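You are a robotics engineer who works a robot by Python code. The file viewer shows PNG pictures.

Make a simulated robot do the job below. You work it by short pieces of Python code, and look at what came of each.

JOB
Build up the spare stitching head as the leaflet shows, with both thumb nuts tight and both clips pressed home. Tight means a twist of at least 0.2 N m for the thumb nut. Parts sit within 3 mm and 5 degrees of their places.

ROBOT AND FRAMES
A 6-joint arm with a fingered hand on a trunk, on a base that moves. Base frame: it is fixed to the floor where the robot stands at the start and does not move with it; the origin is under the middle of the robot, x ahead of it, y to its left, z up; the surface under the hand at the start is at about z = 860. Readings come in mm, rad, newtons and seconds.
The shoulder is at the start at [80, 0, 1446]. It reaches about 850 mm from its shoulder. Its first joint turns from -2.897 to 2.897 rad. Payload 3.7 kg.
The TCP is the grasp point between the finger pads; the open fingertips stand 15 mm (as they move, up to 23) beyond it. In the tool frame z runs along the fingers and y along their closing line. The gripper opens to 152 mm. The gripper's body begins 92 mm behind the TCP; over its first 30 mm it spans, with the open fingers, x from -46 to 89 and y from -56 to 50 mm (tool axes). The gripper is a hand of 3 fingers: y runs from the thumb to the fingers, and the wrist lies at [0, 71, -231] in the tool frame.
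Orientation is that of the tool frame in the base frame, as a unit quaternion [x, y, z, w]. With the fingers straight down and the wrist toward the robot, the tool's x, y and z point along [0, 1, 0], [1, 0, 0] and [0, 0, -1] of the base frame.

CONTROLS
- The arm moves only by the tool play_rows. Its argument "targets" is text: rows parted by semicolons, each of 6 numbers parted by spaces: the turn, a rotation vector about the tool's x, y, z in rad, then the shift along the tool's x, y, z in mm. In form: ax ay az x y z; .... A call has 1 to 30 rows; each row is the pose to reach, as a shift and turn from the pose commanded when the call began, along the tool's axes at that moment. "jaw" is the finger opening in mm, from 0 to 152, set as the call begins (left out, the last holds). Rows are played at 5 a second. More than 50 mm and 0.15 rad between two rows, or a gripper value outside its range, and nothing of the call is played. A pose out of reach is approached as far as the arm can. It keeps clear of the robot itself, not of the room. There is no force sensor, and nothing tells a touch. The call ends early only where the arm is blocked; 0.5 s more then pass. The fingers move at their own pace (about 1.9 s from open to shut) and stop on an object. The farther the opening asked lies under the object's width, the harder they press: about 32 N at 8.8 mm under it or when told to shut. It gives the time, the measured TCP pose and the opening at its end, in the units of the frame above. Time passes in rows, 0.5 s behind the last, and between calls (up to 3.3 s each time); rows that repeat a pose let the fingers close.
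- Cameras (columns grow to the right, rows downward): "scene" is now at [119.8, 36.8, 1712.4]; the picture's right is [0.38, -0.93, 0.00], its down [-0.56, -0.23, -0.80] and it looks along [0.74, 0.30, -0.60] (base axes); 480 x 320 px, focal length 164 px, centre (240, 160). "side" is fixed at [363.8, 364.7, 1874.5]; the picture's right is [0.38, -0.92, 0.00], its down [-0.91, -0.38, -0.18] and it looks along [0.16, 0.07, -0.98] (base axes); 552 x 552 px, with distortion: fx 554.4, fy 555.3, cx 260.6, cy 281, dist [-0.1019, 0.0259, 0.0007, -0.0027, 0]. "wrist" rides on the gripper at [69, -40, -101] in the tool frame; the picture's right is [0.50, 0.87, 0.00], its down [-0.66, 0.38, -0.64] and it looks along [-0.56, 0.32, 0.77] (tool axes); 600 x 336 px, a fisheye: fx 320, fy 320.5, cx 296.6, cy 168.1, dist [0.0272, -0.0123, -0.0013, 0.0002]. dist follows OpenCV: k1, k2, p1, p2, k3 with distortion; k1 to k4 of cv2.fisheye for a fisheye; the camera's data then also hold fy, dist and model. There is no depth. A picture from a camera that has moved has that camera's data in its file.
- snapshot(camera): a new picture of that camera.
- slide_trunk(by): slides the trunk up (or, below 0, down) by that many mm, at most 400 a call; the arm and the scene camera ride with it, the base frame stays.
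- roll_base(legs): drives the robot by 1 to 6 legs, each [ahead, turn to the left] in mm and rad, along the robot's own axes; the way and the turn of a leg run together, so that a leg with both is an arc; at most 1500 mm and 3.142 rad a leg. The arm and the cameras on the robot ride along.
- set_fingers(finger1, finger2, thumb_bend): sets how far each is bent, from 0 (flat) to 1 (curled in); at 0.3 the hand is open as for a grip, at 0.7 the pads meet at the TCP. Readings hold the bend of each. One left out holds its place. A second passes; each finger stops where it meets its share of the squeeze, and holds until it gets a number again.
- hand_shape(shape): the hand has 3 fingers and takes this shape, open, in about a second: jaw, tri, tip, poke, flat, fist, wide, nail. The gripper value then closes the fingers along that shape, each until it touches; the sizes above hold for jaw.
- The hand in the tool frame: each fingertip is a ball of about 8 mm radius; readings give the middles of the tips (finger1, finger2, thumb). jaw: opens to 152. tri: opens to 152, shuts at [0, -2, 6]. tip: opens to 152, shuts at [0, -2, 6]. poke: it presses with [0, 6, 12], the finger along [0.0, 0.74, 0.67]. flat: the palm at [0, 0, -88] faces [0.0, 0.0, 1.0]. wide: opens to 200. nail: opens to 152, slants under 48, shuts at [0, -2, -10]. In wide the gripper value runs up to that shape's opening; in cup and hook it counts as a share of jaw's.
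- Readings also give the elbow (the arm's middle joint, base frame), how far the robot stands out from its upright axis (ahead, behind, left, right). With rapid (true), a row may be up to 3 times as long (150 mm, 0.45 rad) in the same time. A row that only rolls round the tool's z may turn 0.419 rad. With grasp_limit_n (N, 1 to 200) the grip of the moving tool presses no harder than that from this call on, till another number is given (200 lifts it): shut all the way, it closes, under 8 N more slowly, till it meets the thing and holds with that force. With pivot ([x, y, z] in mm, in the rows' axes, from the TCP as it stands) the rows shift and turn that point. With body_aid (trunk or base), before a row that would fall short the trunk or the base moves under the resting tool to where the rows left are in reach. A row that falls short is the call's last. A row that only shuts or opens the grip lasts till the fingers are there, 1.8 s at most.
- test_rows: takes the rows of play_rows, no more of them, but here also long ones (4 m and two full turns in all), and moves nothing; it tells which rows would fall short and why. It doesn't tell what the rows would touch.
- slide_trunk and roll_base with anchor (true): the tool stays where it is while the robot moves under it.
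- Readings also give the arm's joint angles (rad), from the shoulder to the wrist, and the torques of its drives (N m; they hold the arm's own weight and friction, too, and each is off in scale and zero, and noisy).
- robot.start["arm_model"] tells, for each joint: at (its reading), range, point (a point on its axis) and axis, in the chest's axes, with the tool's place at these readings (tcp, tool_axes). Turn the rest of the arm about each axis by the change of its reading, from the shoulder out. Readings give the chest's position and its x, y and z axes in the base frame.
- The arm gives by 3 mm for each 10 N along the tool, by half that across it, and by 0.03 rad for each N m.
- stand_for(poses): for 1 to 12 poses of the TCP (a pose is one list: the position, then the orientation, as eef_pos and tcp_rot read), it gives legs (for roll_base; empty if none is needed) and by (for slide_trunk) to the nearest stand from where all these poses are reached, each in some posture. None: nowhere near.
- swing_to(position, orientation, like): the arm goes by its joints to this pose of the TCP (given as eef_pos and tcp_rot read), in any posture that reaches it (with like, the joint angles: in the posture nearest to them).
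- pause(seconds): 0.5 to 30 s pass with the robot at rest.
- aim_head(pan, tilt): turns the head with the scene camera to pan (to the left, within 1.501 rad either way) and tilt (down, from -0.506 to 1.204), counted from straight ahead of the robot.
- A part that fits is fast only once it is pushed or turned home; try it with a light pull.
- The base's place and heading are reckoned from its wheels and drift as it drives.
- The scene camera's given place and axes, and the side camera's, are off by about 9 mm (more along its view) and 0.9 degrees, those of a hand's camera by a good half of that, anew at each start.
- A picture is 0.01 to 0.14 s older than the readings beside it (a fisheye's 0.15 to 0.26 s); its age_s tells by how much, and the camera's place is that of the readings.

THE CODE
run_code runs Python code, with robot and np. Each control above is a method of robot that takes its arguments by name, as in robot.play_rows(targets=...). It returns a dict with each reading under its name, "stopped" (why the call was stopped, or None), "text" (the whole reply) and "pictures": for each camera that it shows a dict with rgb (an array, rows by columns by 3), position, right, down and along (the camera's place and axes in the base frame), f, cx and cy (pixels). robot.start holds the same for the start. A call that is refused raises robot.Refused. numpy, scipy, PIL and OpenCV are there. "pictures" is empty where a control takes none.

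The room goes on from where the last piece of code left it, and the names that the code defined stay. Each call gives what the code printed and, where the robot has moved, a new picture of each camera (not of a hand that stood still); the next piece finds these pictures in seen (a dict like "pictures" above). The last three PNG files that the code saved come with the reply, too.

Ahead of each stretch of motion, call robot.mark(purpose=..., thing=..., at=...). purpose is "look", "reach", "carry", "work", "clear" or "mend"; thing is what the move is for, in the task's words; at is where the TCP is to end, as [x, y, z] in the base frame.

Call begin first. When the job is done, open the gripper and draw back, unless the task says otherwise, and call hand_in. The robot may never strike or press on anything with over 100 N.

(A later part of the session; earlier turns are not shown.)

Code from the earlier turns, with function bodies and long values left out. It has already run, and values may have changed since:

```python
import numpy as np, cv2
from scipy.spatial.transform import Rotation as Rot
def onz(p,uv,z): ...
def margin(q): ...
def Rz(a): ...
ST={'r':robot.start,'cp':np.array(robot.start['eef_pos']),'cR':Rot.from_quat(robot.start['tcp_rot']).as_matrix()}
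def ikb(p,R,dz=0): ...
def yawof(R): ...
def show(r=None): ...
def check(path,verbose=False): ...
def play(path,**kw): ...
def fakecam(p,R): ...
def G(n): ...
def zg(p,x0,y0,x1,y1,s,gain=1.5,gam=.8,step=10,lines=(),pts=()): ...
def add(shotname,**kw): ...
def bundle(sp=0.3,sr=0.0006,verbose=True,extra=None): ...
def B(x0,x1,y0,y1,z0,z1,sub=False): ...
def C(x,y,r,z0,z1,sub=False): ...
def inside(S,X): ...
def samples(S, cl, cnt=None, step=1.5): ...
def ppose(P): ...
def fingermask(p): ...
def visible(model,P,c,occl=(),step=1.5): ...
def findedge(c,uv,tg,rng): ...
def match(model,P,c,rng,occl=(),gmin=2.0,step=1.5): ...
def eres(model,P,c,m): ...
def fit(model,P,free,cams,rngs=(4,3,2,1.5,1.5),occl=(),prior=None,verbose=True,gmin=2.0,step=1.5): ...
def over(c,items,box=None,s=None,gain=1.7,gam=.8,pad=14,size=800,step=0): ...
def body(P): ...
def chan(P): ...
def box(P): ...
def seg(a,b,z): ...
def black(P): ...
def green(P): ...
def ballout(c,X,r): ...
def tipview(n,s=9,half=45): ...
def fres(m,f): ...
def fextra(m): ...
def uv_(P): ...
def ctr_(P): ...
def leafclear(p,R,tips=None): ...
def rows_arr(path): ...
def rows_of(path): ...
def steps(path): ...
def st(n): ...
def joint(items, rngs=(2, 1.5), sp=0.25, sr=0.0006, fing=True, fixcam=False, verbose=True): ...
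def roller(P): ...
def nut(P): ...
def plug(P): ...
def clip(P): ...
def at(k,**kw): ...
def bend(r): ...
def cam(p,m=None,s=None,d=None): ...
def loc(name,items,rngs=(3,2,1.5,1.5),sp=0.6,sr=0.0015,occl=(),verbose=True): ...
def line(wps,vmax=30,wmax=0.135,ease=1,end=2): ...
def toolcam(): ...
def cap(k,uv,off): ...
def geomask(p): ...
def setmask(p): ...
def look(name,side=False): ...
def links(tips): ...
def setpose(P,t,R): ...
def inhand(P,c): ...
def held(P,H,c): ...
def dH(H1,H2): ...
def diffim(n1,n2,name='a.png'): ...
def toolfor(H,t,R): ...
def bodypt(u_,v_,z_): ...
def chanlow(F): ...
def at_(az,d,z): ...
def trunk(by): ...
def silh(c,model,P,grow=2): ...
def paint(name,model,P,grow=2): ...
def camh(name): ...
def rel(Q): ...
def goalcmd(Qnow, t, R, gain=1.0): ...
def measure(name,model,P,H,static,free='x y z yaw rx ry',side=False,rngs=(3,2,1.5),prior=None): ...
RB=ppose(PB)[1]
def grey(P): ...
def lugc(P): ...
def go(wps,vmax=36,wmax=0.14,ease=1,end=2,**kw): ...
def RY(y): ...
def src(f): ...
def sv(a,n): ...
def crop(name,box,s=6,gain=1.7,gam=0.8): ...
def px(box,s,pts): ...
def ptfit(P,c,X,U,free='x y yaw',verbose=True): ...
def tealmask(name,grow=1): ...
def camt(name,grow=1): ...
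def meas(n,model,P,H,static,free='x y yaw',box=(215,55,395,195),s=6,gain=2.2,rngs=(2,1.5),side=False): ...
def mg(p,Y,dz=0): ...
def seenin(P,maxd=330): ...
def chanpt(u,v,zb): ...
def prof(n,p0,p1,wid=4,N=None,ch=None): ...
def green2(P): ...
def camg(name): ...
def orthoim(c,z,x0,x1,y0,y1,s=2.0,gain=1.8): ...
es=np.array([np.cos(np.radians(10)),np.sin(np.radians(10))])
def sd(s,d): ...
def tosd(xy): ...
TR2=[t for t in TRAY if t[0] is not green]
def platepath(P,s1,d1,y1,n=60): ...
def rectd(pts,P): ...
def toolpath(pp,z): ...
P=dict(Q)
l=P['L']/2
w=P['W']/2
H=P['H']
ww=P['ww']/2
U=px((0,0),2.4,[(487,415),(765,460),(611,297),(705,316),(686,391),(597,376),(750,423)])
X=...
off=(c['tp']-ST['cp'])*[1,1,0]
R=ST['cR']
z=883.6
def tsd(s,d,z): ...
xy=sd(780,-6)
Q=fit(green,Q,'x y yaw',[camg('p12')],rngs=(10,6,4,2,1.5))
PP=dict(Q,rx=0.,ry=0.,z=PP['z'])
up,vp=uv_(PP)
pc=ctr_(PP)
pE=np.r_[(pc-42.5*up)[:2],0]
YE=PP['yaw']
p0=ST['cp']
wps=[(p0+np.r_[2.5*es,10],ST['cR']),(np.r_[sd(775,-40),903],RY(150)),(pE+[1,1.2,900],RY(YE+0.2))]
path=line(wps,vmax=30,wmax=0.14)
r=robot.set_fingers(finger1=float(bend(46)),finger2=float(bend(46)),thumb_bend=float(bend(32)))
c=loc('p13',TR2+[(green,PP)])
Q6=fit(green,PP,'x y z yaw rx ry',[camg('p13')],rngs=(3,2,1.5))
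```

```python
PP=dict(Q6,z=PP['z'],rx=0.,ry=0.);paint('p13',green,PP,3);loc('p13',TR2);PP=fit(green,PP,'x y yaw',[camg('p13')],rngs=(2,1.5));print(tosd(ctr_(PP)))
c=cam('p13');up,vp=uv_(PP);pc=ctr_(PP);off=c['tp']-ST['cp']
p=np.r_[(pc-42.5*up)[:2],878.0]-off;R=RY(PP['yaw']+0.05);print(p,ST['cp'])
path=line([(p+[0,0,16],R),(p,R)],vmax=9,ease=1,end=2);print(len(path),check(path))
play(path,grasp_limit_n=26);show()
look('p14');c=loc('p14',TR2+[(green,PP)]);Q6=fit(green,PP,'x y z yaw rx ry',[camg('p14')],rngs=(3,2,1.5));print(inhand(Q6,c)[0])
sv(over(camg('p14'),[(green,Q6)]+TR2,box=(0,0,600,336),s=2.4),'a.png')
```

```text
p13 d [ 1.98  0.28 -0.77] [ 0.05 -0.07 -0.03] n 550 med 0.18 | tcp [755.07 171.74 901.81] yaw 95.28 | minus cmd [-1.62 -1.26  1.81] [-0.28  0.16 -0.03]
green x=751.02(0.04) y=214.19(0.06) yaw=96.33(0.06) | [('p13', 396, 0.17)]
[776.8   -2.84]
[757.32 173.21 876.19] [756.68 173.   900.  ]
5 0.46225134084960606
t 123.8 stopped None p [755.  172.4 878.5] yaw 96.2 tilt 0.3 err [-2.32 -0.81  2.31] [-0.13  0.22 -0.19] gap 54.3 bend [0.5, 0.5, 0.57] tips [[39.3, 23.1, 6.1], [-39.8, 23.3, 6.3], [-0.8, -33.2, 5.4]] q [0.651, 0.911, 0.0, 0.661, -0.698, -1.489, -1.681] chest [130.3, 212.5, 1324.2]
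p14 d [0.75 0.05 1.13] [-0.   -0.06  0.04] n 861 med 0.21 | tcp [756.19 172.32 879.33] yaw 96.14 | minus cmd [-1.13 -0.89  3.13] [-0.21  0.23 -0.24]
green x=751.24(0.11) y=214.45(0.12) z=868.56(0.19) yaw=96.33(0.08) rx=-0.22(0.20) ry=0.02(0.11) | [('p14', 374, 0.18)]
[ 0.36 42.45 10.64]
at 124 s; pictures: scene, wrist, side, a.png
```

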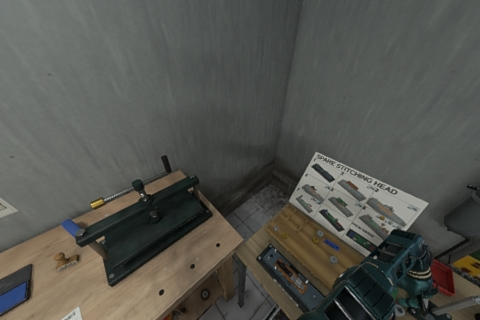

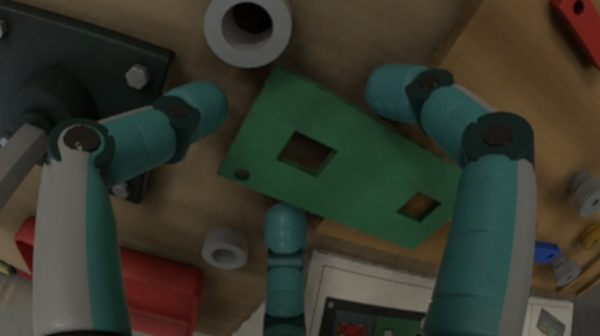

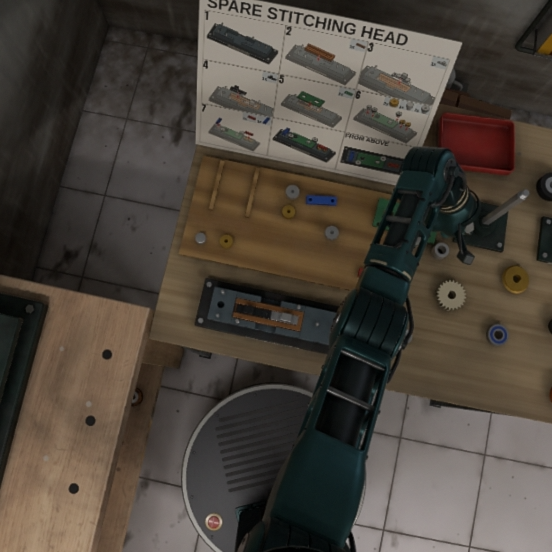

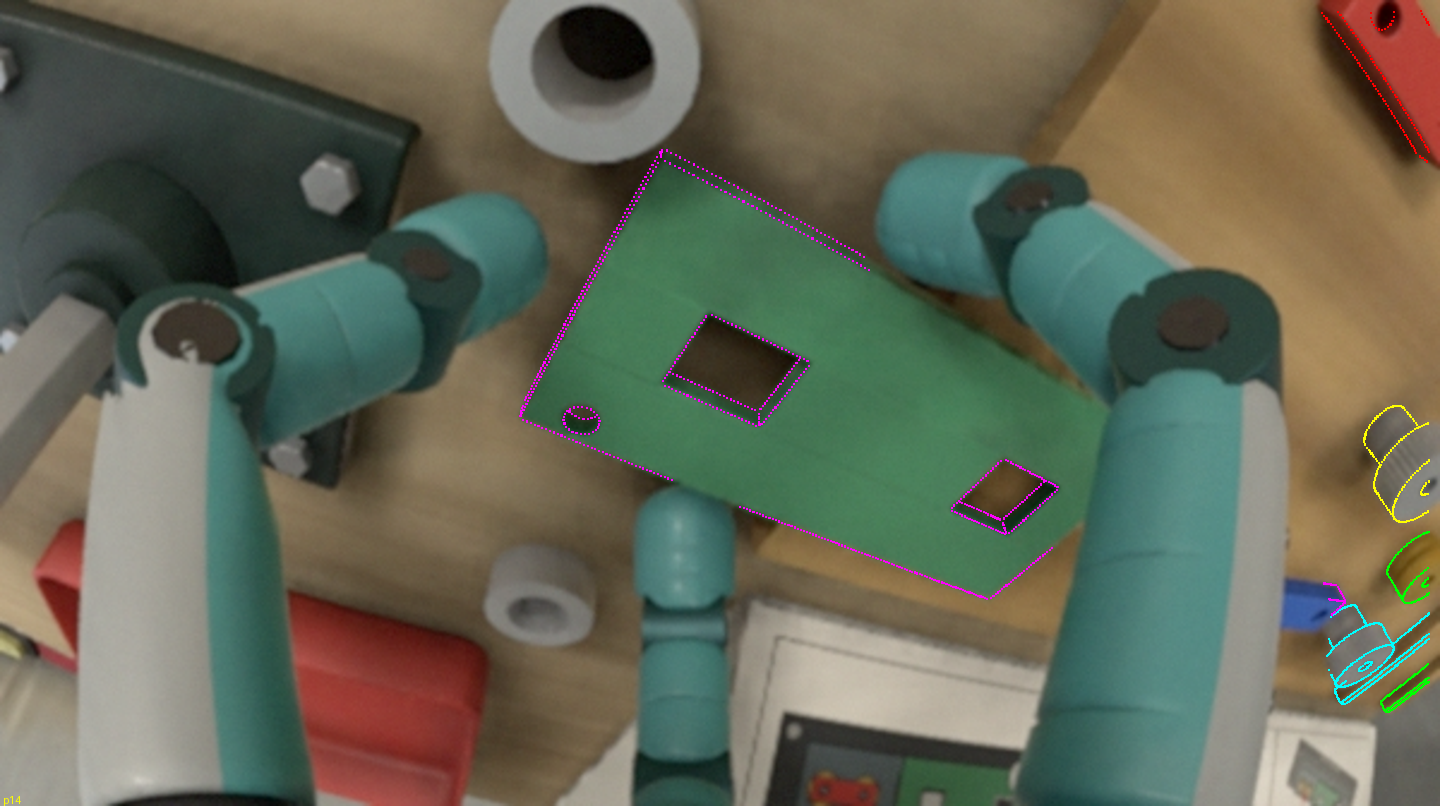

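```python
p=ST['cp']+[0,0,-2.2];play([(p,R)]);show()
look('p15');c=loc('p15',TR2+[(green,PP)]);print(inhand(PP,c)[0])
if c['tp'][2]<878.4:
    r=robot.set_fingers(finger1=float(bend(36.5)),finger2=float(bend(36.5)),thumb_bend=float(bend(20.5)));ST['r']=r;show()
    look('p16');paint('p16',green,PP,5);c=loc('p16',TR2);Q6=fit(green,PP,'x y z yaw rx ry',[camg('p16')],rngs=(6,4,3,2,1.5));print(inhand(Q6,c)[0])
    sv(over(camg('p16'),[(green,Q6)],box=(150,30,480,280),s=3.4),'a.png')
```

```text
t 124.2 stopped None p [754.7 171.9 876.3] yaw 96.2 tilt 0.3 err [-2.62 -1.31  2.31] [-0.13  0.22 -0.19] gap 54.3 bend [0.5, 0.5, 0.57] tips [[39.3, 23.1, 6.1], [-39.8, 23.3, 6.3], [-0.8, -33.2, 5.4]] q [0.651, 0.915, 0.0, 0.648, -0.698, -1.48, -1.672] chest [130.3, 212.5, 1324.2]
p15 d [-0.29  0.43  1.52] [0.22 0.02 0.01] n 752 med 0.22 | tcp [756.31 170.9  876.63] yaw 96.15 | minus cmd [-1.01 -2.31  2.63] [-0.12  0.2  -0.23]
[ 0.6  43.62  7.58]
t 125.3 stopped None p [755.1 171.8 876.6] yaw 96.2 tilt 0.4 err [-2.22 -1.41  2.61] [-0.25  0.33 -0.19] gap 39.7 bend [0.53, 0.53, 0.64] tips [[34.6, 20.3, 6.6], [-34.9, 20.0, 6.9], [0.3, -21.3, 6.3]] q [0.653, 0.916, 0.0, 0.646, -0.698, -1.48, -1.674] chest [130.3, 212.2, 1324.2]
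p16 d [ 0.98  0.43 -0.41] [ 0.01 -0.02  0.  ] n 509 med 0.22 | tcp [756.48 171.02 876.14] yaw 96.12 | minus cmd [-0.84 -2.19  2.15] [-0.2   0.4  -0.26]
green x=751.12(0.12) y=214.07(0.14) z=868.60(0.21) yaw=96.39(0.09) rx=0.12(0.23) ry=-0.30(0.12) | [('p16', 283, 0.16)]
[ 0.69 43.4   7.43]
at 125 s; pictures: scene, wrist, side, a.png
```

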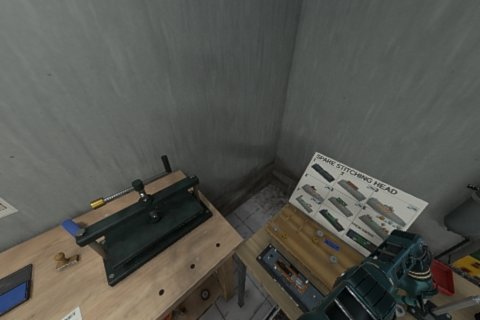

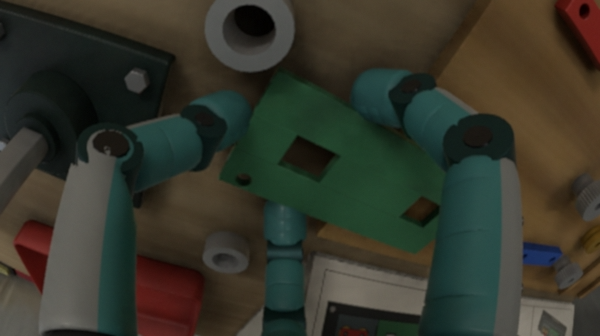

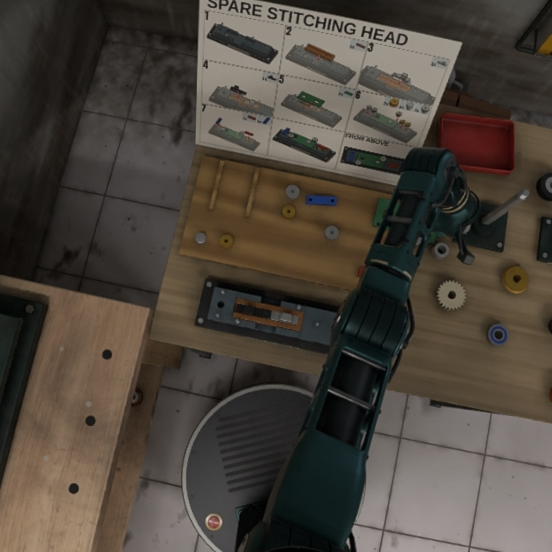

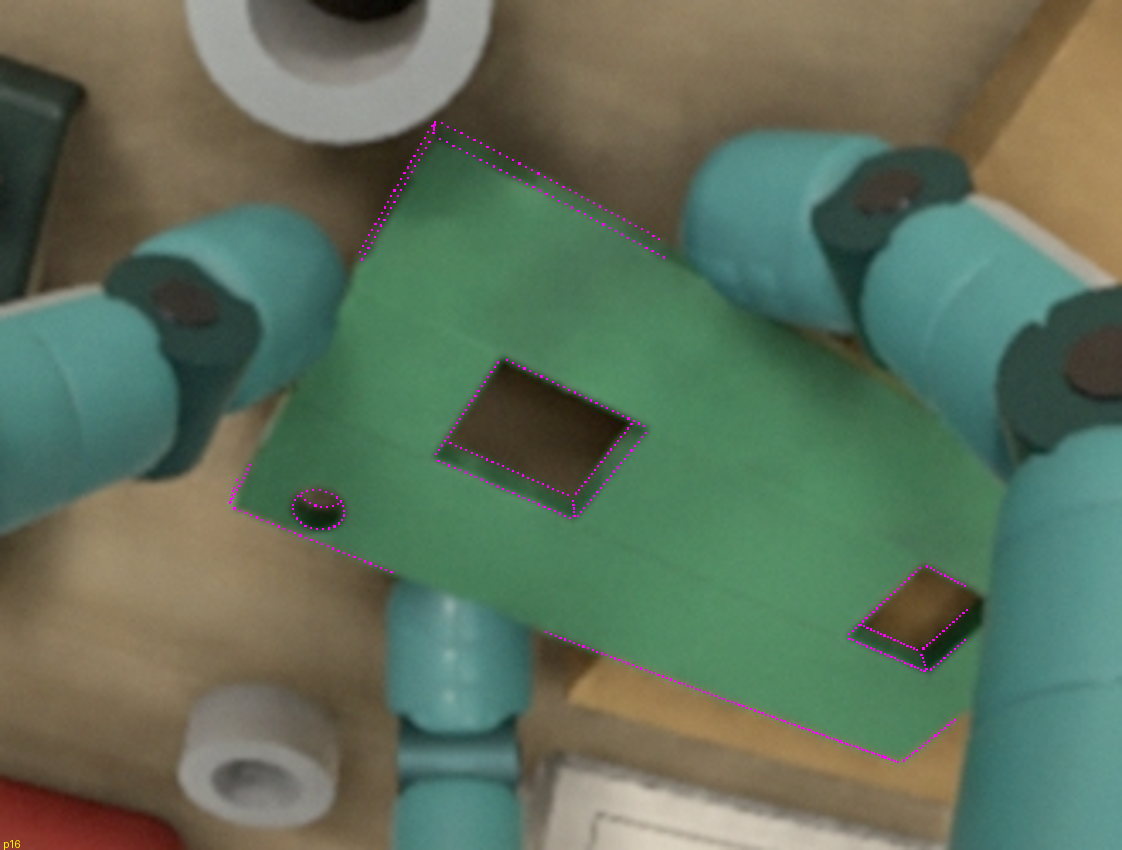

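```python
HP=inhand(Q6,cam('p16'));pPl,RPl=toolfor(HP,bodypt(0,0,0),RB@Rz(np.pi));print(pPl,yawof(RPl))
robot.mark(purpose='carry',thing='green plate',at=[float(x) for x in pPl+[0,0,8]])
p=ST['cp'].copy();play([(p+[0,0,2.5],R),(p+[0,0,6],R),(p+[0,0,10.5],R),(p+[0,0,14],R)]);show()
def measP(n,H,static,box=(150,30,480,280),s=3.4,rngs=(6,4,3,2,1.5),side=False):
    look(n,side);paint(n,green,held(PP,H,cam(n)),6);c=loc(n,static);cg=camg(n)
    Q=fit(green,held(PP,H,c),'x y z yaw rx ry',[cg],rngs=rngs);Hn=inhand(Q,c);print('in hand',Hn[0],'change',Hn[0]-H[0],np.degrees(Rot.from_matrix(Hn[1]@H[1].T).as_rotvec()))
    sv(over(cg,[(green,Q)]+list(static),box=box,s=s),'a.png');return Q,Hn
Q,H17=measP('p17',HP,TR2)
```

```text
[488.68 345.39 904.15] 100.25084290480676
t 126.7 stopped None p [756.4 171.9 890. ] yaw 96.2 tilt 0.2 err [-0.92 -1.31  2.01] [-0.12  0.11 -0.19] gap 37.2 bend [0.53, 0.53, 0.63] tips [[34.6, 20.3, 6.6], [-34.9, 20.0, 6.9], [0.5, -18.5, 5.4]] q [0.654, 0.901, 0.0, 0.728, -0.693, -1.525, -1.716] chest [130.7, 212.5, 1324.2]
p17 d [0.01 0.87 0.28] [-0.04  0.01  0.06] n 619 med 0.27 | tcp [756.84 170.26 888.78] yaw 96.13 | minus cmd [-0.48 -2.95  0.79] [-0.17  0.1  -0.25]
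green x=749.50(0.36) y=215.64(0.25) z=880.52(0.52) yaw=100.69(0.44) rx=-3.16(0.52) ry=-0.93(0.49) | [('p17', 215, 0.41)]
in hand [ 2.43 45.93  8.14] change [1.74 2.53 0.71] [-0.75 -2.96 -4.27]
at 127 s; pictures: scene, wrist, side, a.png
```

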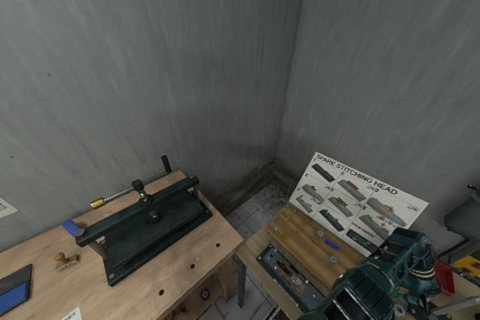

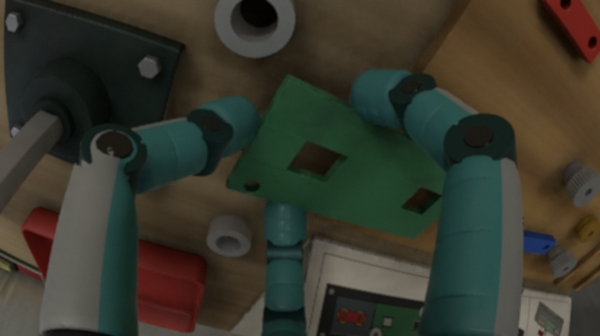

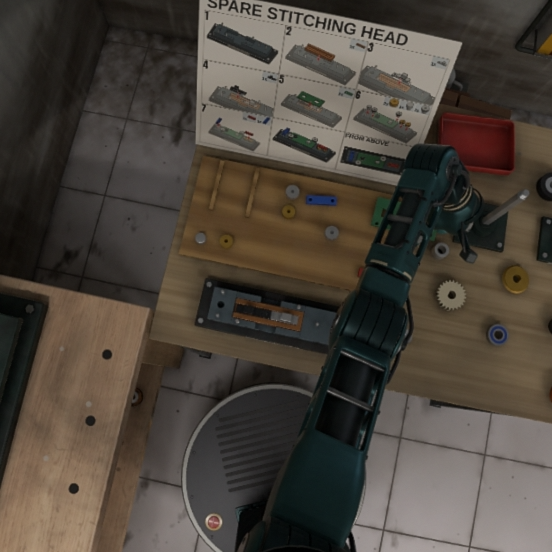

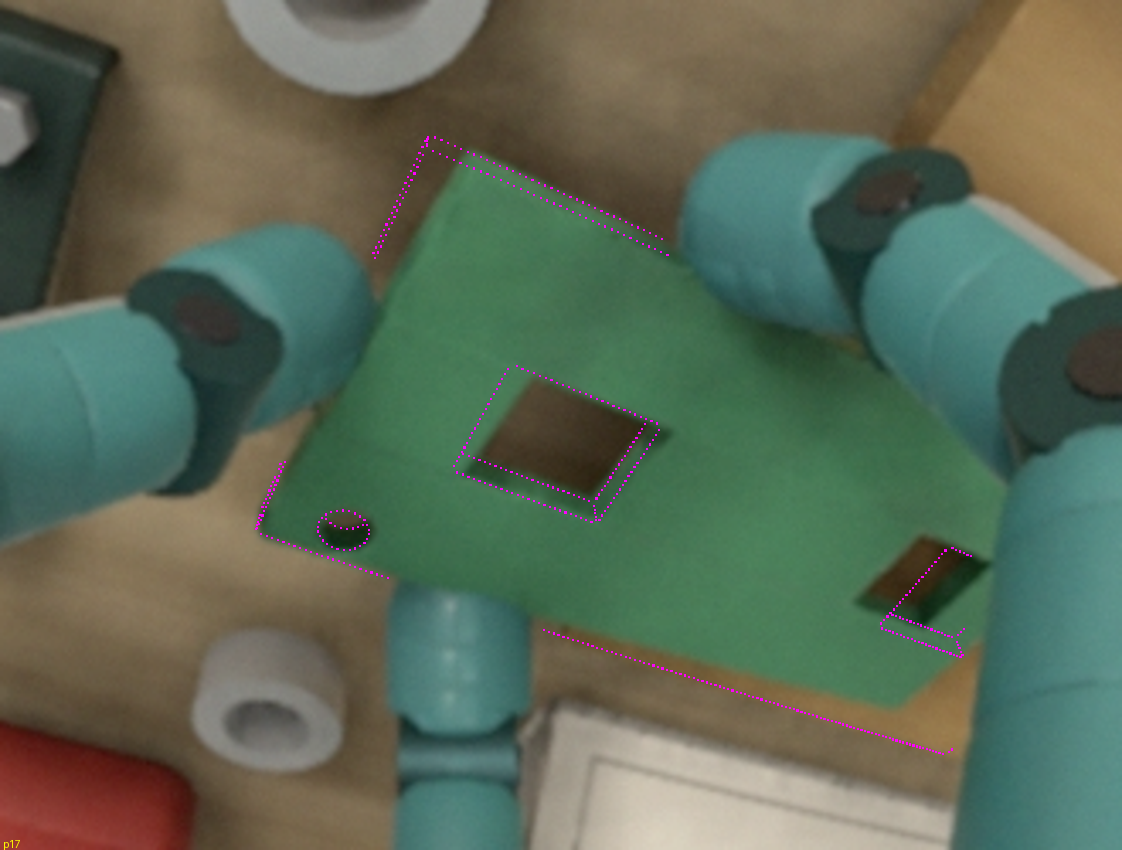

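```python
c=camg('p17');P=dict(Q);l=P['L']/2;w=P['W']/2;H=P['H'];ww=P['ww']/2
U=px((150,30),3.4,[(468,162),(260,533),(903,706),(535,378),(673,433),(605,520),(463,470),(343,530),(922,535),(855,603)])
X=[[-l,w,H],[-l,-w,H],[l,-w,H],[P['b0'],ww,H],[P['b1'],ww,H],[P['b1'],-ww,H],[P['b0'],-ww,H],[-P['hu2'],-P['hv'],H],[P['a0'],ww,H],[P['a0'],-ww,H]]
Q=ptfit(P,c,X,U,'x y z yaw rx ry');Q=fit(green,Q,'x y z yaw rx ry',[c],rngs=(3,2,1.5));t,Rm=ppose(Q)
for nm,x in dict(bend_=[-l,0,0],side=[-21,0,0],aend=[l,0,0],c1=[l,w,0],c2=[l,-w,0]).items(): X=t+Rm@np.array(x);print(nm,np.round(X,1),'tool',np.round(c['tR'].T@(X-c['tp']),1))
sv(over(c,[(green,Q)],box=(150,30,480,280),s=3.4),'a.png')
sv(np.concatenate([crop(n,(150,70,300,200),4) for n in ['p15','p16','p17']],1),'b.png')
print(ST['r']['text'])
```

```text
{'x': 750.56, 'y': 216.55, 'z': 876.84, 'yaw': 96.71, 'rx': 0.54, 'ry': 7.01} res [ 0.1  1.2 -1.  -0.  -0.8  1.  -0.5 -1.   0.6 -0.8 -1.2 -0.3  0.1  0.9  1.4 -0.1  1.6 -0.7 -0.5 -0.1]
green x=751.42(0.13) y=216.83(0.12) z=876.10(0.22) yaw=96.32(0.08) rx=-0.48(0.21) ry=7.38(0.10) | [('p17', 294, 0.16)]
bend_ [758.  156.7 883.9] tool [  0.2 -13.6   4.9]
side [753.7 196.1 878.8] tool [ 0.3 26.1  9.9]
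aend [744.8 277.  868.3] tool [  0.5 107.5  20.2]
c1 [716.  273.8 868. ] tool [ 29.5 107.4  20.5]
c2 [773.6 280.2 868.5] tool [-28.5 107.6  19.9]
time_s: 126.7
eef_pos: [756.4, 171.9, 890.0]
tcp_rot: [-0.054, 0.999, -0.001, -0.001]
finger_gap: 37.2
shape: fingers
bend: [0.53, 0.53, 0.63]
fingertips: [[34.6, 20.3, 6.6], [-34.9, 20.0, 6.9], [0.5, -18.5, 5.4]]
joint angles: [0.654, 0.901, 0.0, 0.728, -0.693, -1.525, -1.716]
joint torques: [-0.4, 20.06, -0.63, 6.45, -0.44, 0.18, -0.1]
elbow: [486.4, 249.6, 1140.9]
joints allow a turn about the tool's z of: [0.175, -1.047]
trunk travel left (down, up): [-684.0, 156.0]
robot x, y, heading: [130.6, 211.7, 0.621]
stands out: [577.0, 268.0, 304.0, 460.0]
chest position: [130.7, 212.5, 1324.2]
chest axes: [[0.8122, 0.5833, -0.0003], [-0.5833, 0.8122, 0.0003], [0.0004, -0.0001, 1.0]]
head pan, tilt: [0.389, 0.649]
at 127 s; pictures: a.png, b.png
```

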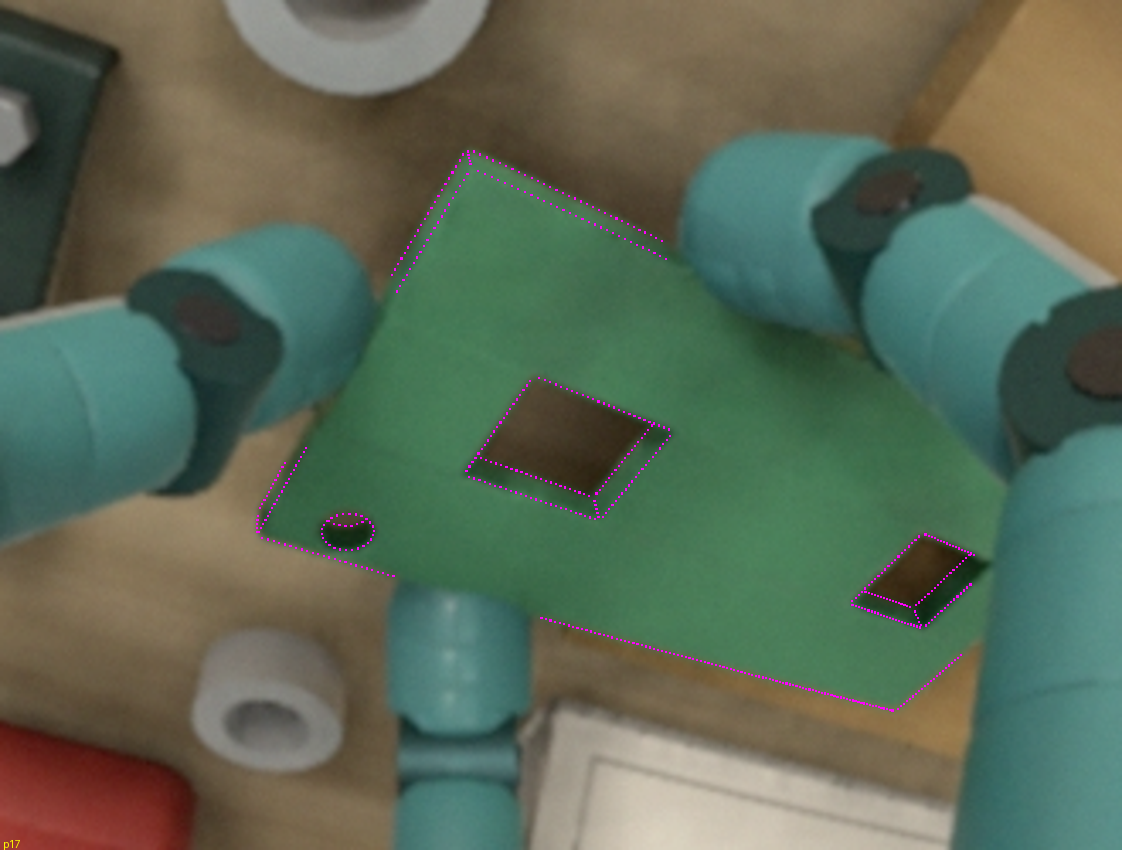

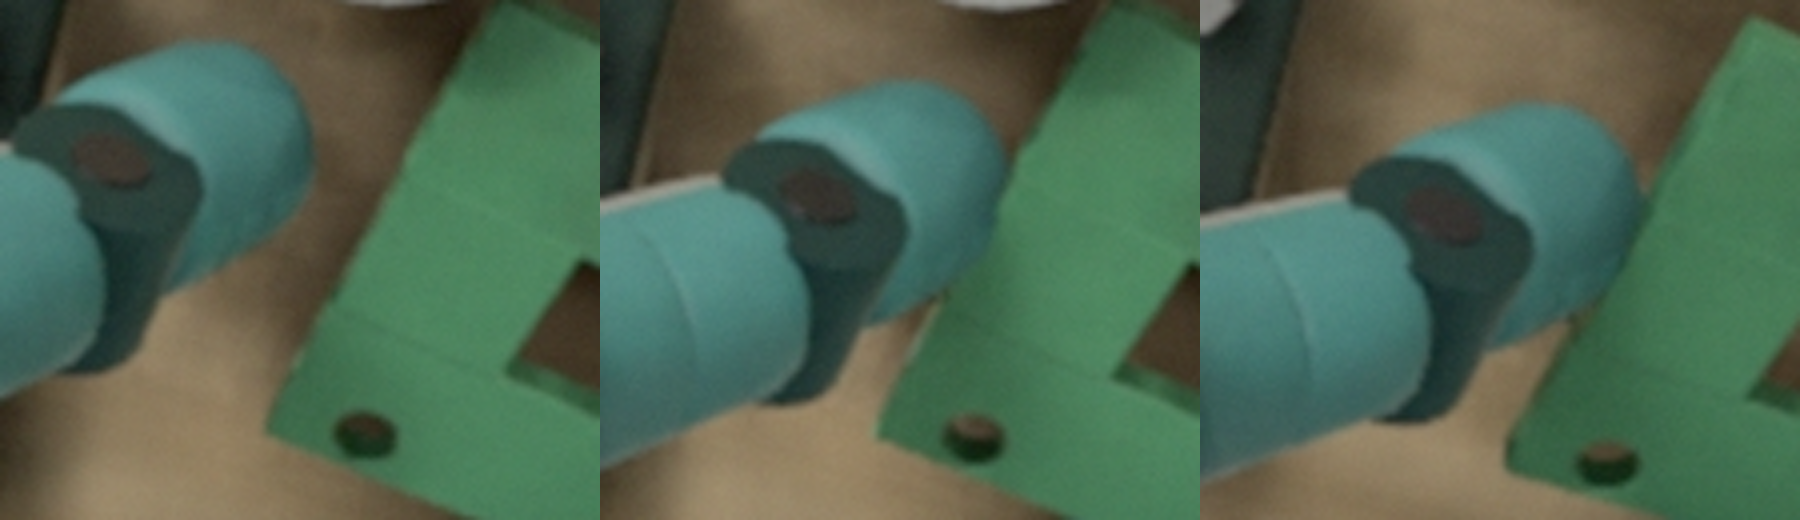

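```python
Rx=lambda d:Rot.from_rotvec([np.radians(d),0,0]).as_matrix()
def mR(p,R,dz=0):
    q=ikb(np.array(p,float),R,dz);return -9 if q is None else round(float(margin(q)),3)
dztop=1478-1324.2
for a in(0,4,6.5,9):
    print(a,[mR(np.r_[bodypt(46,0,0)[:2],z],RY(100.5)@Rx(a),dztop) for z in(908,915,925,932,940)],'pick',mR(ST['cp']+[0,0,-8],ST['cR']@Rx(a)))
for n in['p14','p15','p16','p17']: print(n,G(n)['last']['joint torques'] if isinstance(G(n)['last'],dict) else None)
```

```text
0 [0.133, 0.113, 0.084, 0.065, 0.042] pick 0.521
4 [0.109, 0.089, 0.062, 0.043, 0.022] pick 0.517
6.5 [0.093, 0.075, 0.048, 0.03, 0.01] pick 0.516
9 [0.078, 0.06, 0.035, 0.017, -0.002] pick 0.516
p14 [-0.59, 19.25, -1.11, 5.28, -0.46, 0.06, -0.02]
p15 [-0.56, 19.0, -0.78, 5.13, -0.41, 0.08, -0.01]
p16 [-1.23, 18.46, -1.23, 3.67, -0.09, -0.02, -0.08]
p17 [-0.4, 20.06, -0.63, 6.45, -0.44, 0.18, -0.1]
at 127 s; pictures: none, as the robot has not moved
```

```python
robot.mark(purpose='mend',thing='green plate',at=[757.0,169.0,879.0])
up,vp=uv_(dict(Q,rx=0,ry=0));p=ST['cp'].copy();R=ST['cR']
play([(p+[0,0,-3]-0.5*up,R),(p+[0,0,-7.5]-1.3*up,R),(p+[0,0,-10.5]-1.8*up,R),(p+[0,0,-11.8]-2.0*up,R)]);show()
look('p18');Qg=dict(PP);paint('p18',green,Qg,8);c=loc('p18',TR2);cg=camg('p18');Qg=fit(green,Qg,'x y z yaw rx ry',[cg],rngs=(8,5,3,2,1.5));print(tosd(ctr_(Qg)),inhand(Qg,c)[0])
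sv(over(cg,[(green,Qg)],box=(150,30,480,280),s=3.4),'a.png')
```

```text
t 128.1 stopped None p [755.8 169.9 877.9] yaw 96.1 tilt 0.2 err [-1.74 -1.32  1.71] [ 0.12 -0.11 -0.31] gap 37.3 bend [0.53, 0.53, 0.64] tips [[34.6, 20.3, 6.6], [-34.9, 20.0, 6.9], [0.5, -18.5, 5.4]] q [0.66, 0.908, 0.0, 0.672, -0.689, -1.487, -1.688] chest [130.4, 212.5, 1324.2]
p18 d [ 0.44  0.98 -0.25] [ 0.05 -0.01  0.09] n 546 med 0.24 | tcp [756.53 168.68 878.65] yaw 96.12 | minus cmd [-1.01 -2.54  2.45] [ 0.18  0.   -0.26]
green x=751.12(0.12) y=215.76(0.13) z=870.07(0.20) yaw=96.09(0.09) rx=-0.11(0.22) ry=1.29(0.11) | [('p18', 285, 0.16)]
[777.18  -4.37] [ 0.36 47.36  8.73]
at 128 s; pictures: scene, wrist, side, a.png
```

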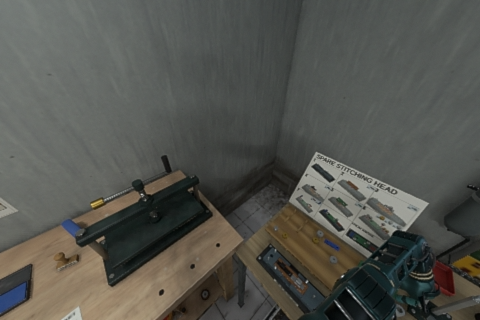

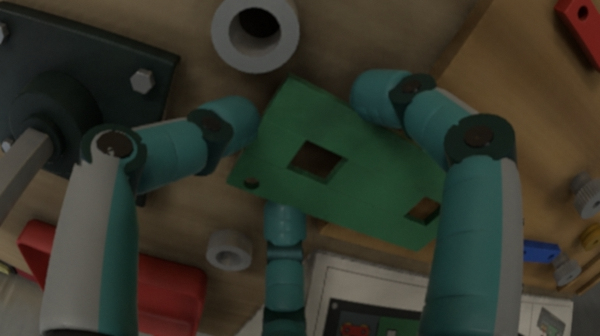

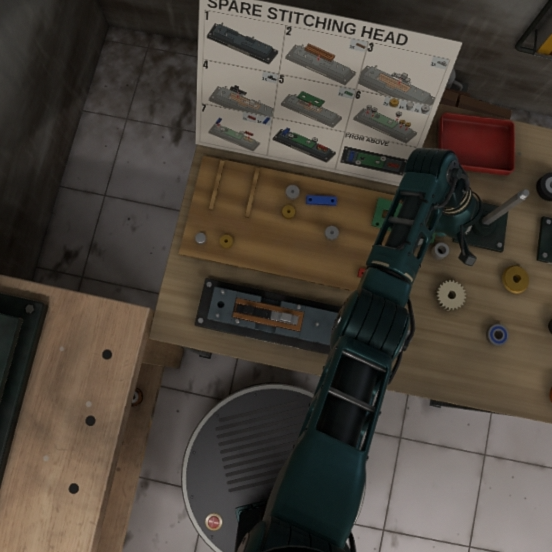

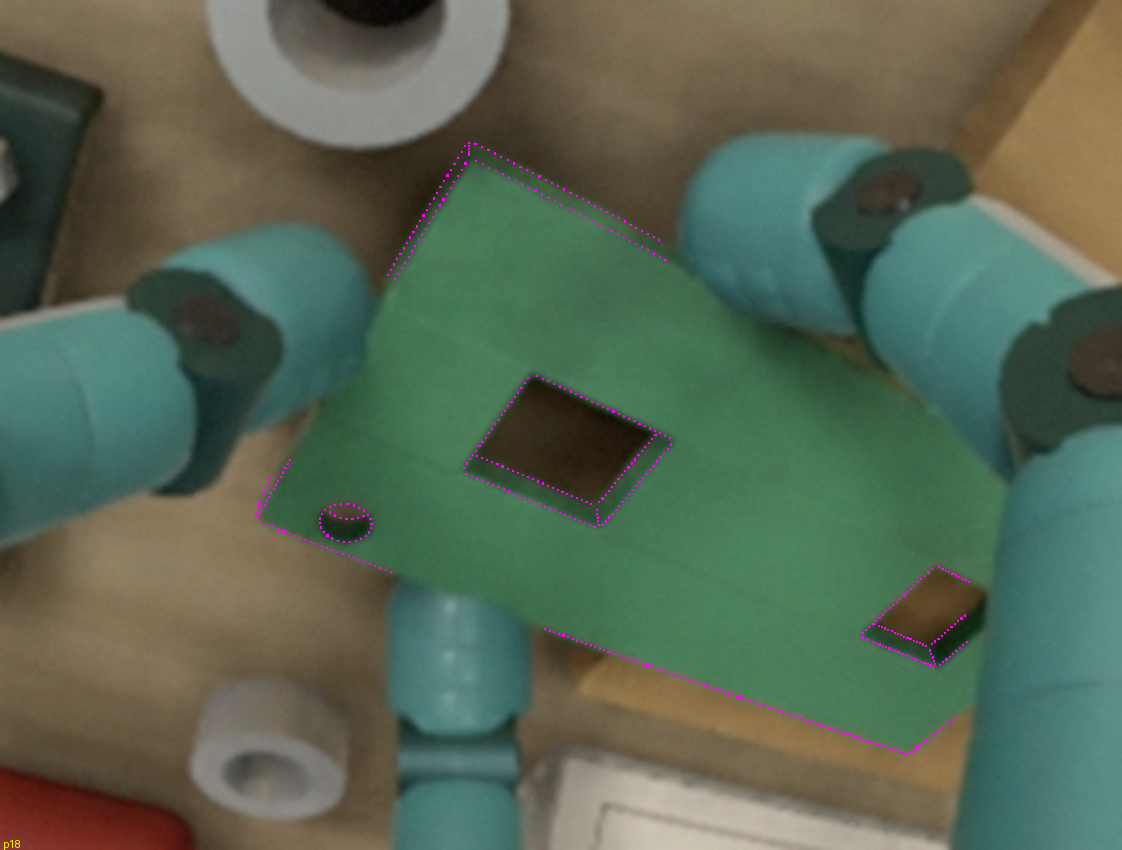

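```python
r=robot.set_fingers(finger1=float(bend(45)),finger2=float(bend(45)),thumb_bend=float(bend(30)));ST['r']=r;show()
look('p19');Qg=dict(Qg,z=PP['z'],rx=0.,ry=0.);paint('p19',green,Qg,6);c=loc('p19',TR2);cg=camg('p19');Q6=fit(green,Qg,'x y z yaw rx ry',[cg],rngs=(4,3,2,1.5));PP=fit(green,Qg,'x y yaw',[cg],rngs=(4,3,2,1.5));print(tosd(ctr_(PP)))
up,vp=uv_(PP);pc=ctr_(PP);off=c['tp']-ST['cp']
Rn=RY(PP['yaw']+0.2)@Rx(6.0);axis=np.r_[(pc-20.0*up)[:2],871.3];pn=axis-Rn@np.array([0,22.5,6.5])-off;print(pn-ST['cp'],mR(pn,Rn))
if abs(Q6['ry'])<1.5:
    play(line([(pn,Rn)],vmax=4,wmax=0.05,ease=0,end=0),grasp_limit_n=200);show()
    look('p20');c=loc('p20',TR2+[(green,PP)]);t,Rm=ppose(PP)
    for nm,x in dict(bendtop=[-l,0,H],sidemid=[-20,0,H/2]).items(): X=t+Rm@np.array(x);print(nm,'tool',np.round(c['tR'].T@(X-c['tp']),1))
    sv(over(camg('p20'),[(green,PP)],box=(150,30,480,280),s=3.4),'a.png')
```

```text
t 129.1 stopped None p [756.1 169.9 877.4] yaw 96.2 tilt 0.2 err [-1.44 -1.32  1.21] [ 0.23  0.01 -0.19] gap 53.1 bend [0.5, 0.5, 0.58] tips [[40.8, 23.8, 6.7], [-40.2, 22.6, 6.6], [0.1, -31.5, 5.9]] q [0.658, 0.908, 0.0, 0.668, -0.691, -1.484, -1.684] chest [130.2, 212.5, 1324.2]
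p19 d [ 0.7   0.81 -0.3 ] [ 0.04 -0.02  0.06] n 484 med 0.24 | tcp [757.1  168.61 878.18] yaw 96.15 | minus cmd [-0.44 -2.6   1.98] [ 0.02 -0.1  -0.24]
green x=751.34(0.11) y=215.45(0.12) z=869.10(0.18) yaw=96.28(0.08) rx=-0.14(0.20) ry=0.11(0.11) | [('p19', 374, 0.17)]
green x=751.41(0.04) y=215.54(0.05) yaw=96.30(0.06) | [('p19', 376, 0.19)]
[777.42  -4.1 ]
[-1.04  5.49  1.94] 0.517
t 130.2 stopped None p [755.2 176.  879.1] yaw 96.2 tilt 6.3 err [-1.3  -0.7   0.97] [-0.31 -0.15 -0.3 ] gap 52.5 bend [0.5, 0.5, 0.58] tips [[39.7, 23.0, 7.3], [-40.2, 22.6, 6.6], [0.1, -31.5, 5.9]] q [0.602, 0.885, 0.0, 0.689, -0.806, -1.508, -1.634] chest [130.3, 212.6, 1324.2]
p20 d [0.69 0.59 0.22] [ 0.14 -0.01  0.01] n 783 med 0.23 | tcp [755.55 174.97 880.29] yaw 96.17 | minus cmd [-0.95 -1.73  2.16] [-0.21 -0.12 -0.32]
bendtop tool [ -0.4 -19.4   9. ]
sidemid tool [-0.3 21.6  6.8]
at 130 s; pictures: scene, wrist, side, a.png
```

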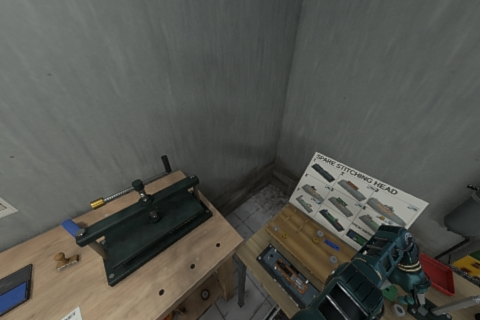

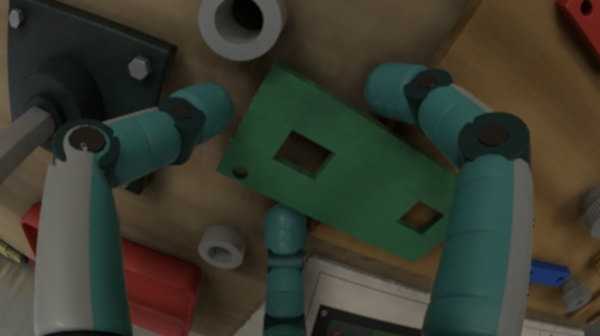

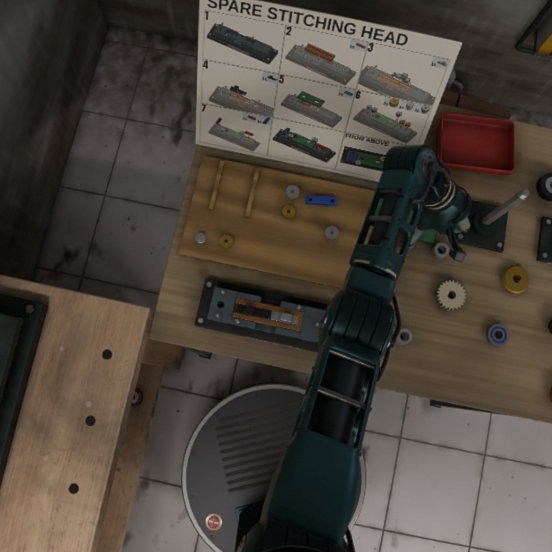

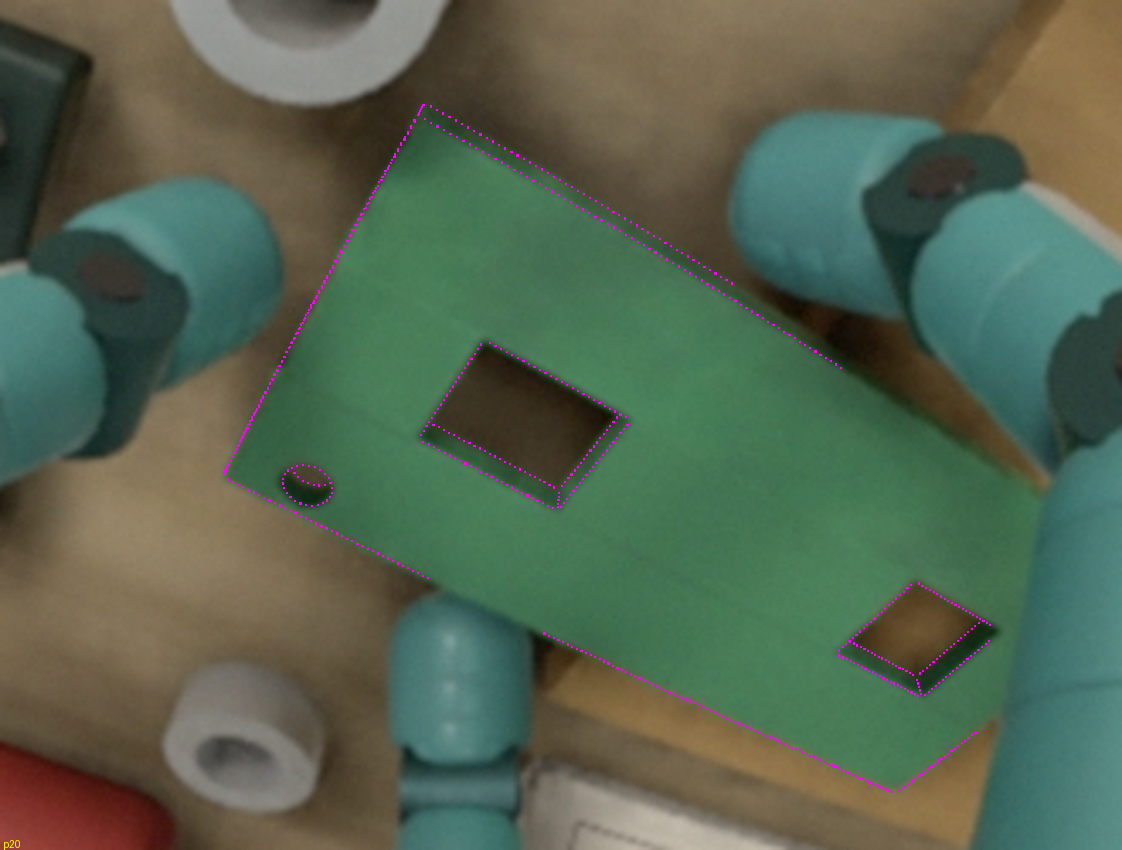

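```python
r=robot.set_fingers(finger1=float(bend(34.5)),finger2=float(bend(34.5)),thumb_bend=float(bend(23.6)));ST['r']=r;show()
HP=inhand(PP,cam('p20'));Q,H21=measP('p21',HP,TR2)
t,Rm=ppose(Q);c=cam('p21')
for nm,x in dict(bendtop=[-l,0,H],sidemid=[-20,0,H/2]).items(): X=t+Rm@np.array(x);print(nm,'tool',np.round(c['tR'].T@(X-c['tp']),1))
sv(np.concatenate([crop(n,(150,70,300,200),4) for n in ['p16','p17','p21']],1),'b.png')
```

```text
t 131.2 stopped None p [754.8 176.3 878.8] yaw 96.2 tilt 6.2 err [-1.7  -0.4   0.67] [-0.2  -0.03 -0.3 ] gap 40.7 bend [0.53, 0.53, 0.61] tips [[33.6, 19.9, 7.7], [-33.5, 20.6, 7.6], [-0.5, -23.7, 6.3]] q [0.602, 0.887, 0.0, 0.688, -0.805, -1.51, -1.634] chest [130.4, 212.7, 1324.2]
p21 d [ 1.18  0.7  -0.03] [ 0.05 -0.02  0.02] n 408 med 0.21 | tcp [755.64 175.46 879.64] yaw 96.17 | minus cmd [-0.86 -1.24  1.51] [-0.26 -0.02 -0.33]
green x=751.20(0.11) y=215.29(0.10) z=868.56(0.20) yaw=95.82(0.09) rx=0.00(0.23) ry=-4.25(0.14) | [('p21', 274, 0.17)]
in hand [ 0.13 41.04  6.65] change [ 0.36 -0.72 -0.18] [-4.28 -0.06  0.48]
bendtop tool [  0.5 -19.8  13.3]
sidemid tool [ 0.3 21.   8.1]
at 131 s; pictures: scene, wrist, side, a.png, b.png
```

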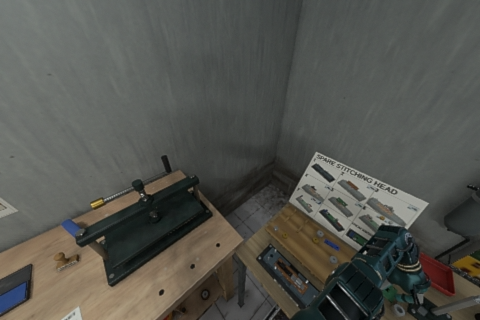

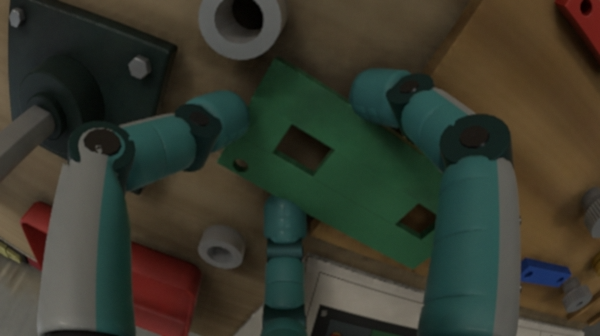

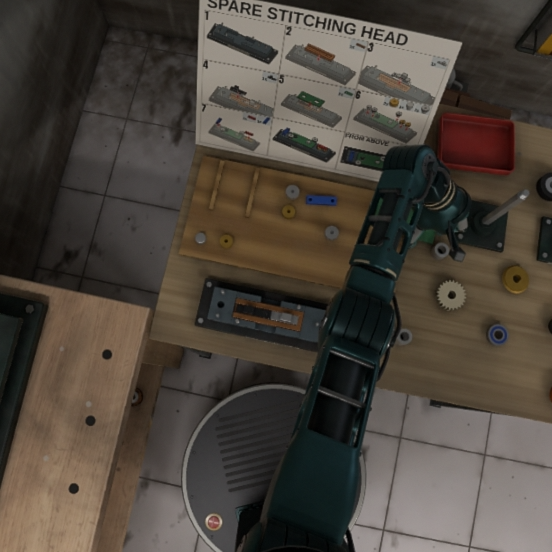

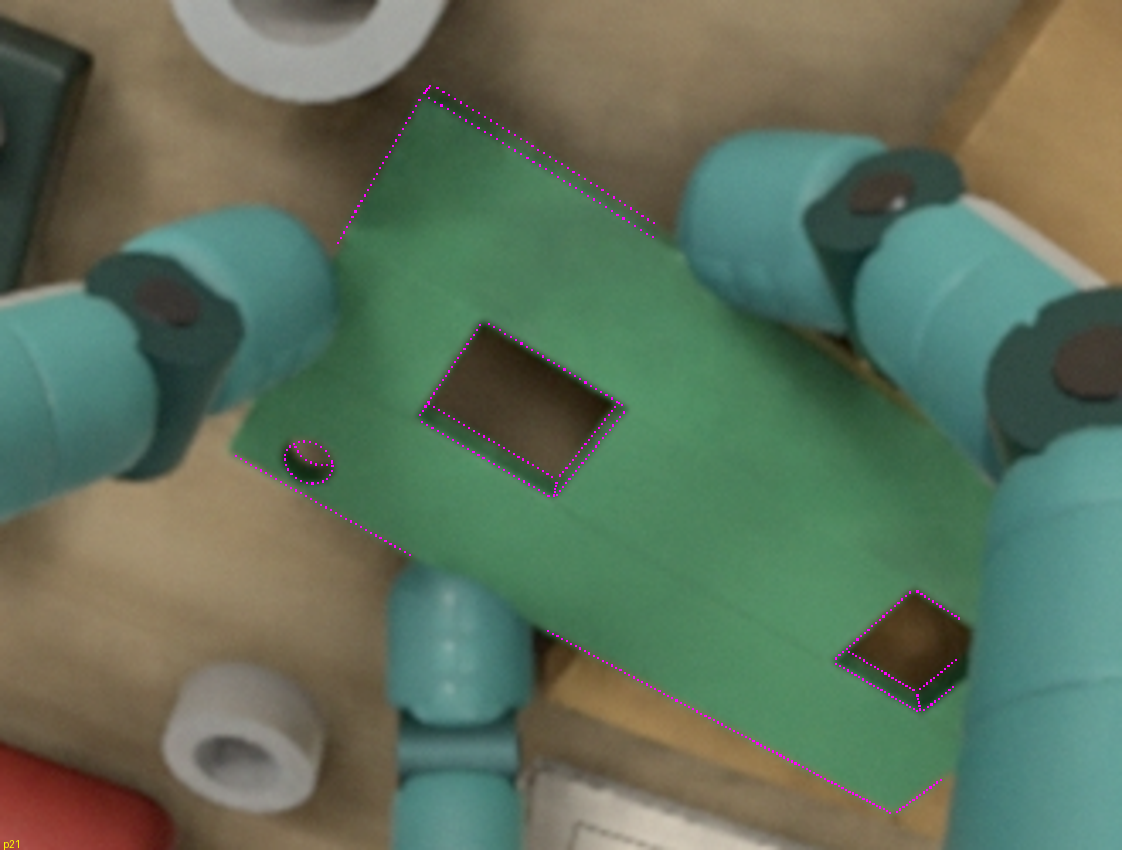

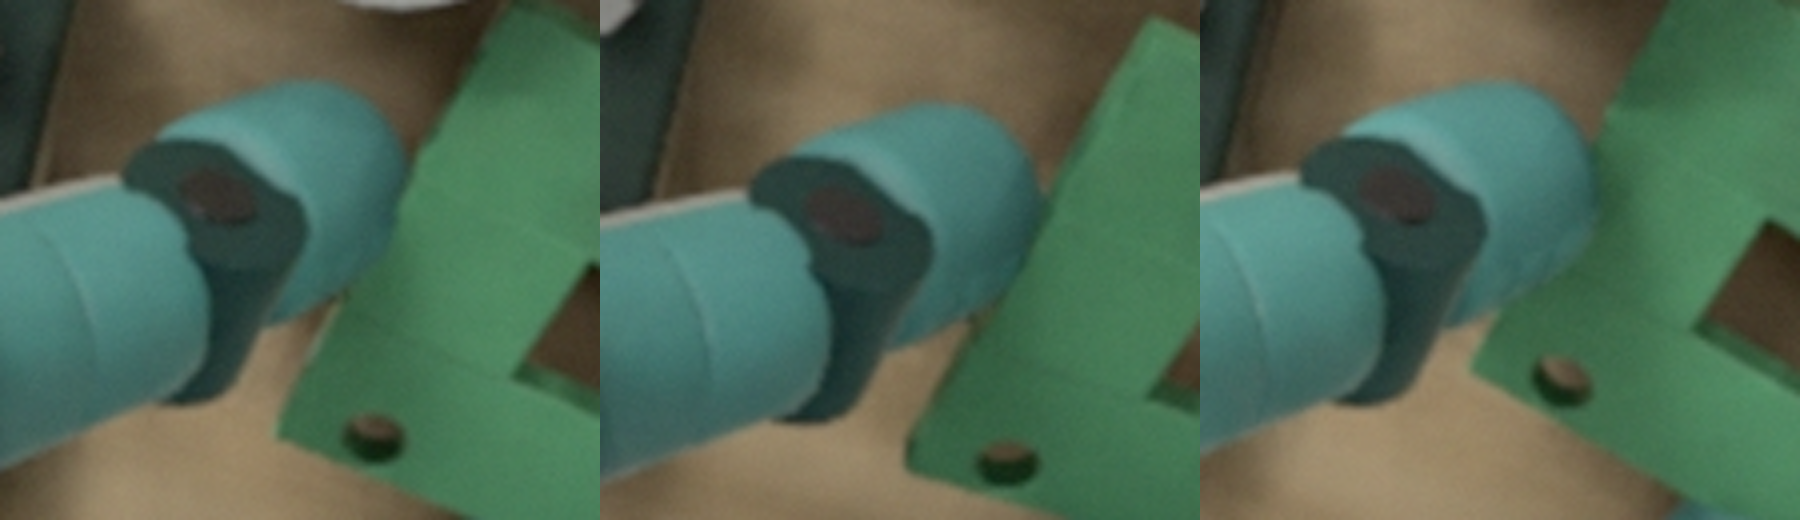

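```python
robot.mark(purpose='carry',thing='green plate',at=[488.0,345.0,912.0])
p=ST['cp'].copy();R=ST['cR'];play([(p+[0,0,2.5],R),(p+[0,0,6],R),(p+[0,0,10.5],R),(p+[0,0,15],R)]);show()
Q,H22=measP('p22',H21,TR2,rngs=(10,7,5,3,2,1.5))
t,Rm=ppose(Q);c=cam('p22')
for nm,x in dict(bendtop=[-l,0,H],sidemid=[-20,0,H/2],aend=[l,0,0]).items(): X=t+Rm@np.array(x);print(nm,np.round(X,1),'tool',np.round(c['tR'].T@(X-c['tp']),1))
```

```text
t 132.3 stopped None p [754.3 174.8 895. ] yaw 96.2 tilt 6.4 err [-2.2  -1.9   1.87] [-0.42 -0.16 -0.3 ] gap 42.1 bend [0.53, 0.53, 0.6] tips [[33.6, 19.9, 7.7], [-33.5, 20.6, 7.6], [-0.1, -25.5, 5.8]] q [0.602, 0.871, 0.0, 0.777, -0.806, -1.559, -1.684] chest [131.0, 212.5, 1325.0]
p22 d [-0.4  -0.13  0.46] [ 0.    0.02 -0.06] n 351 med 0.39 | tcp [754.7  174.8  895.97] yaw 96.14 | minus cmd [-1.8  -1.9   2.84] [-0.35 -0.12 -0.36]
green x=750.21(0.10) y=214.34(0.07) z=883.13(0.19) yaw=96.00(0.09) rx=-0.34(0.24) ry=-0.54(0.13) | [('p22', 299, 0.18)]
in hand [ 0.25 40.97  8.36] change [ 0.12 -0.07  1.71] [ 3.61 -0.25 -0.17]
bendtop [756.6 153.6 887.1] tool [  0.4 -20.2  11.2]
sidemid [752.3 194.4 885.2] tool [ 0.3 20.8  8.5]
aend [743.8 275.  883.7] tool [  0.1 101.6   1. ]
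at 132 s; pictures: scene, wrist, side, a.png
```

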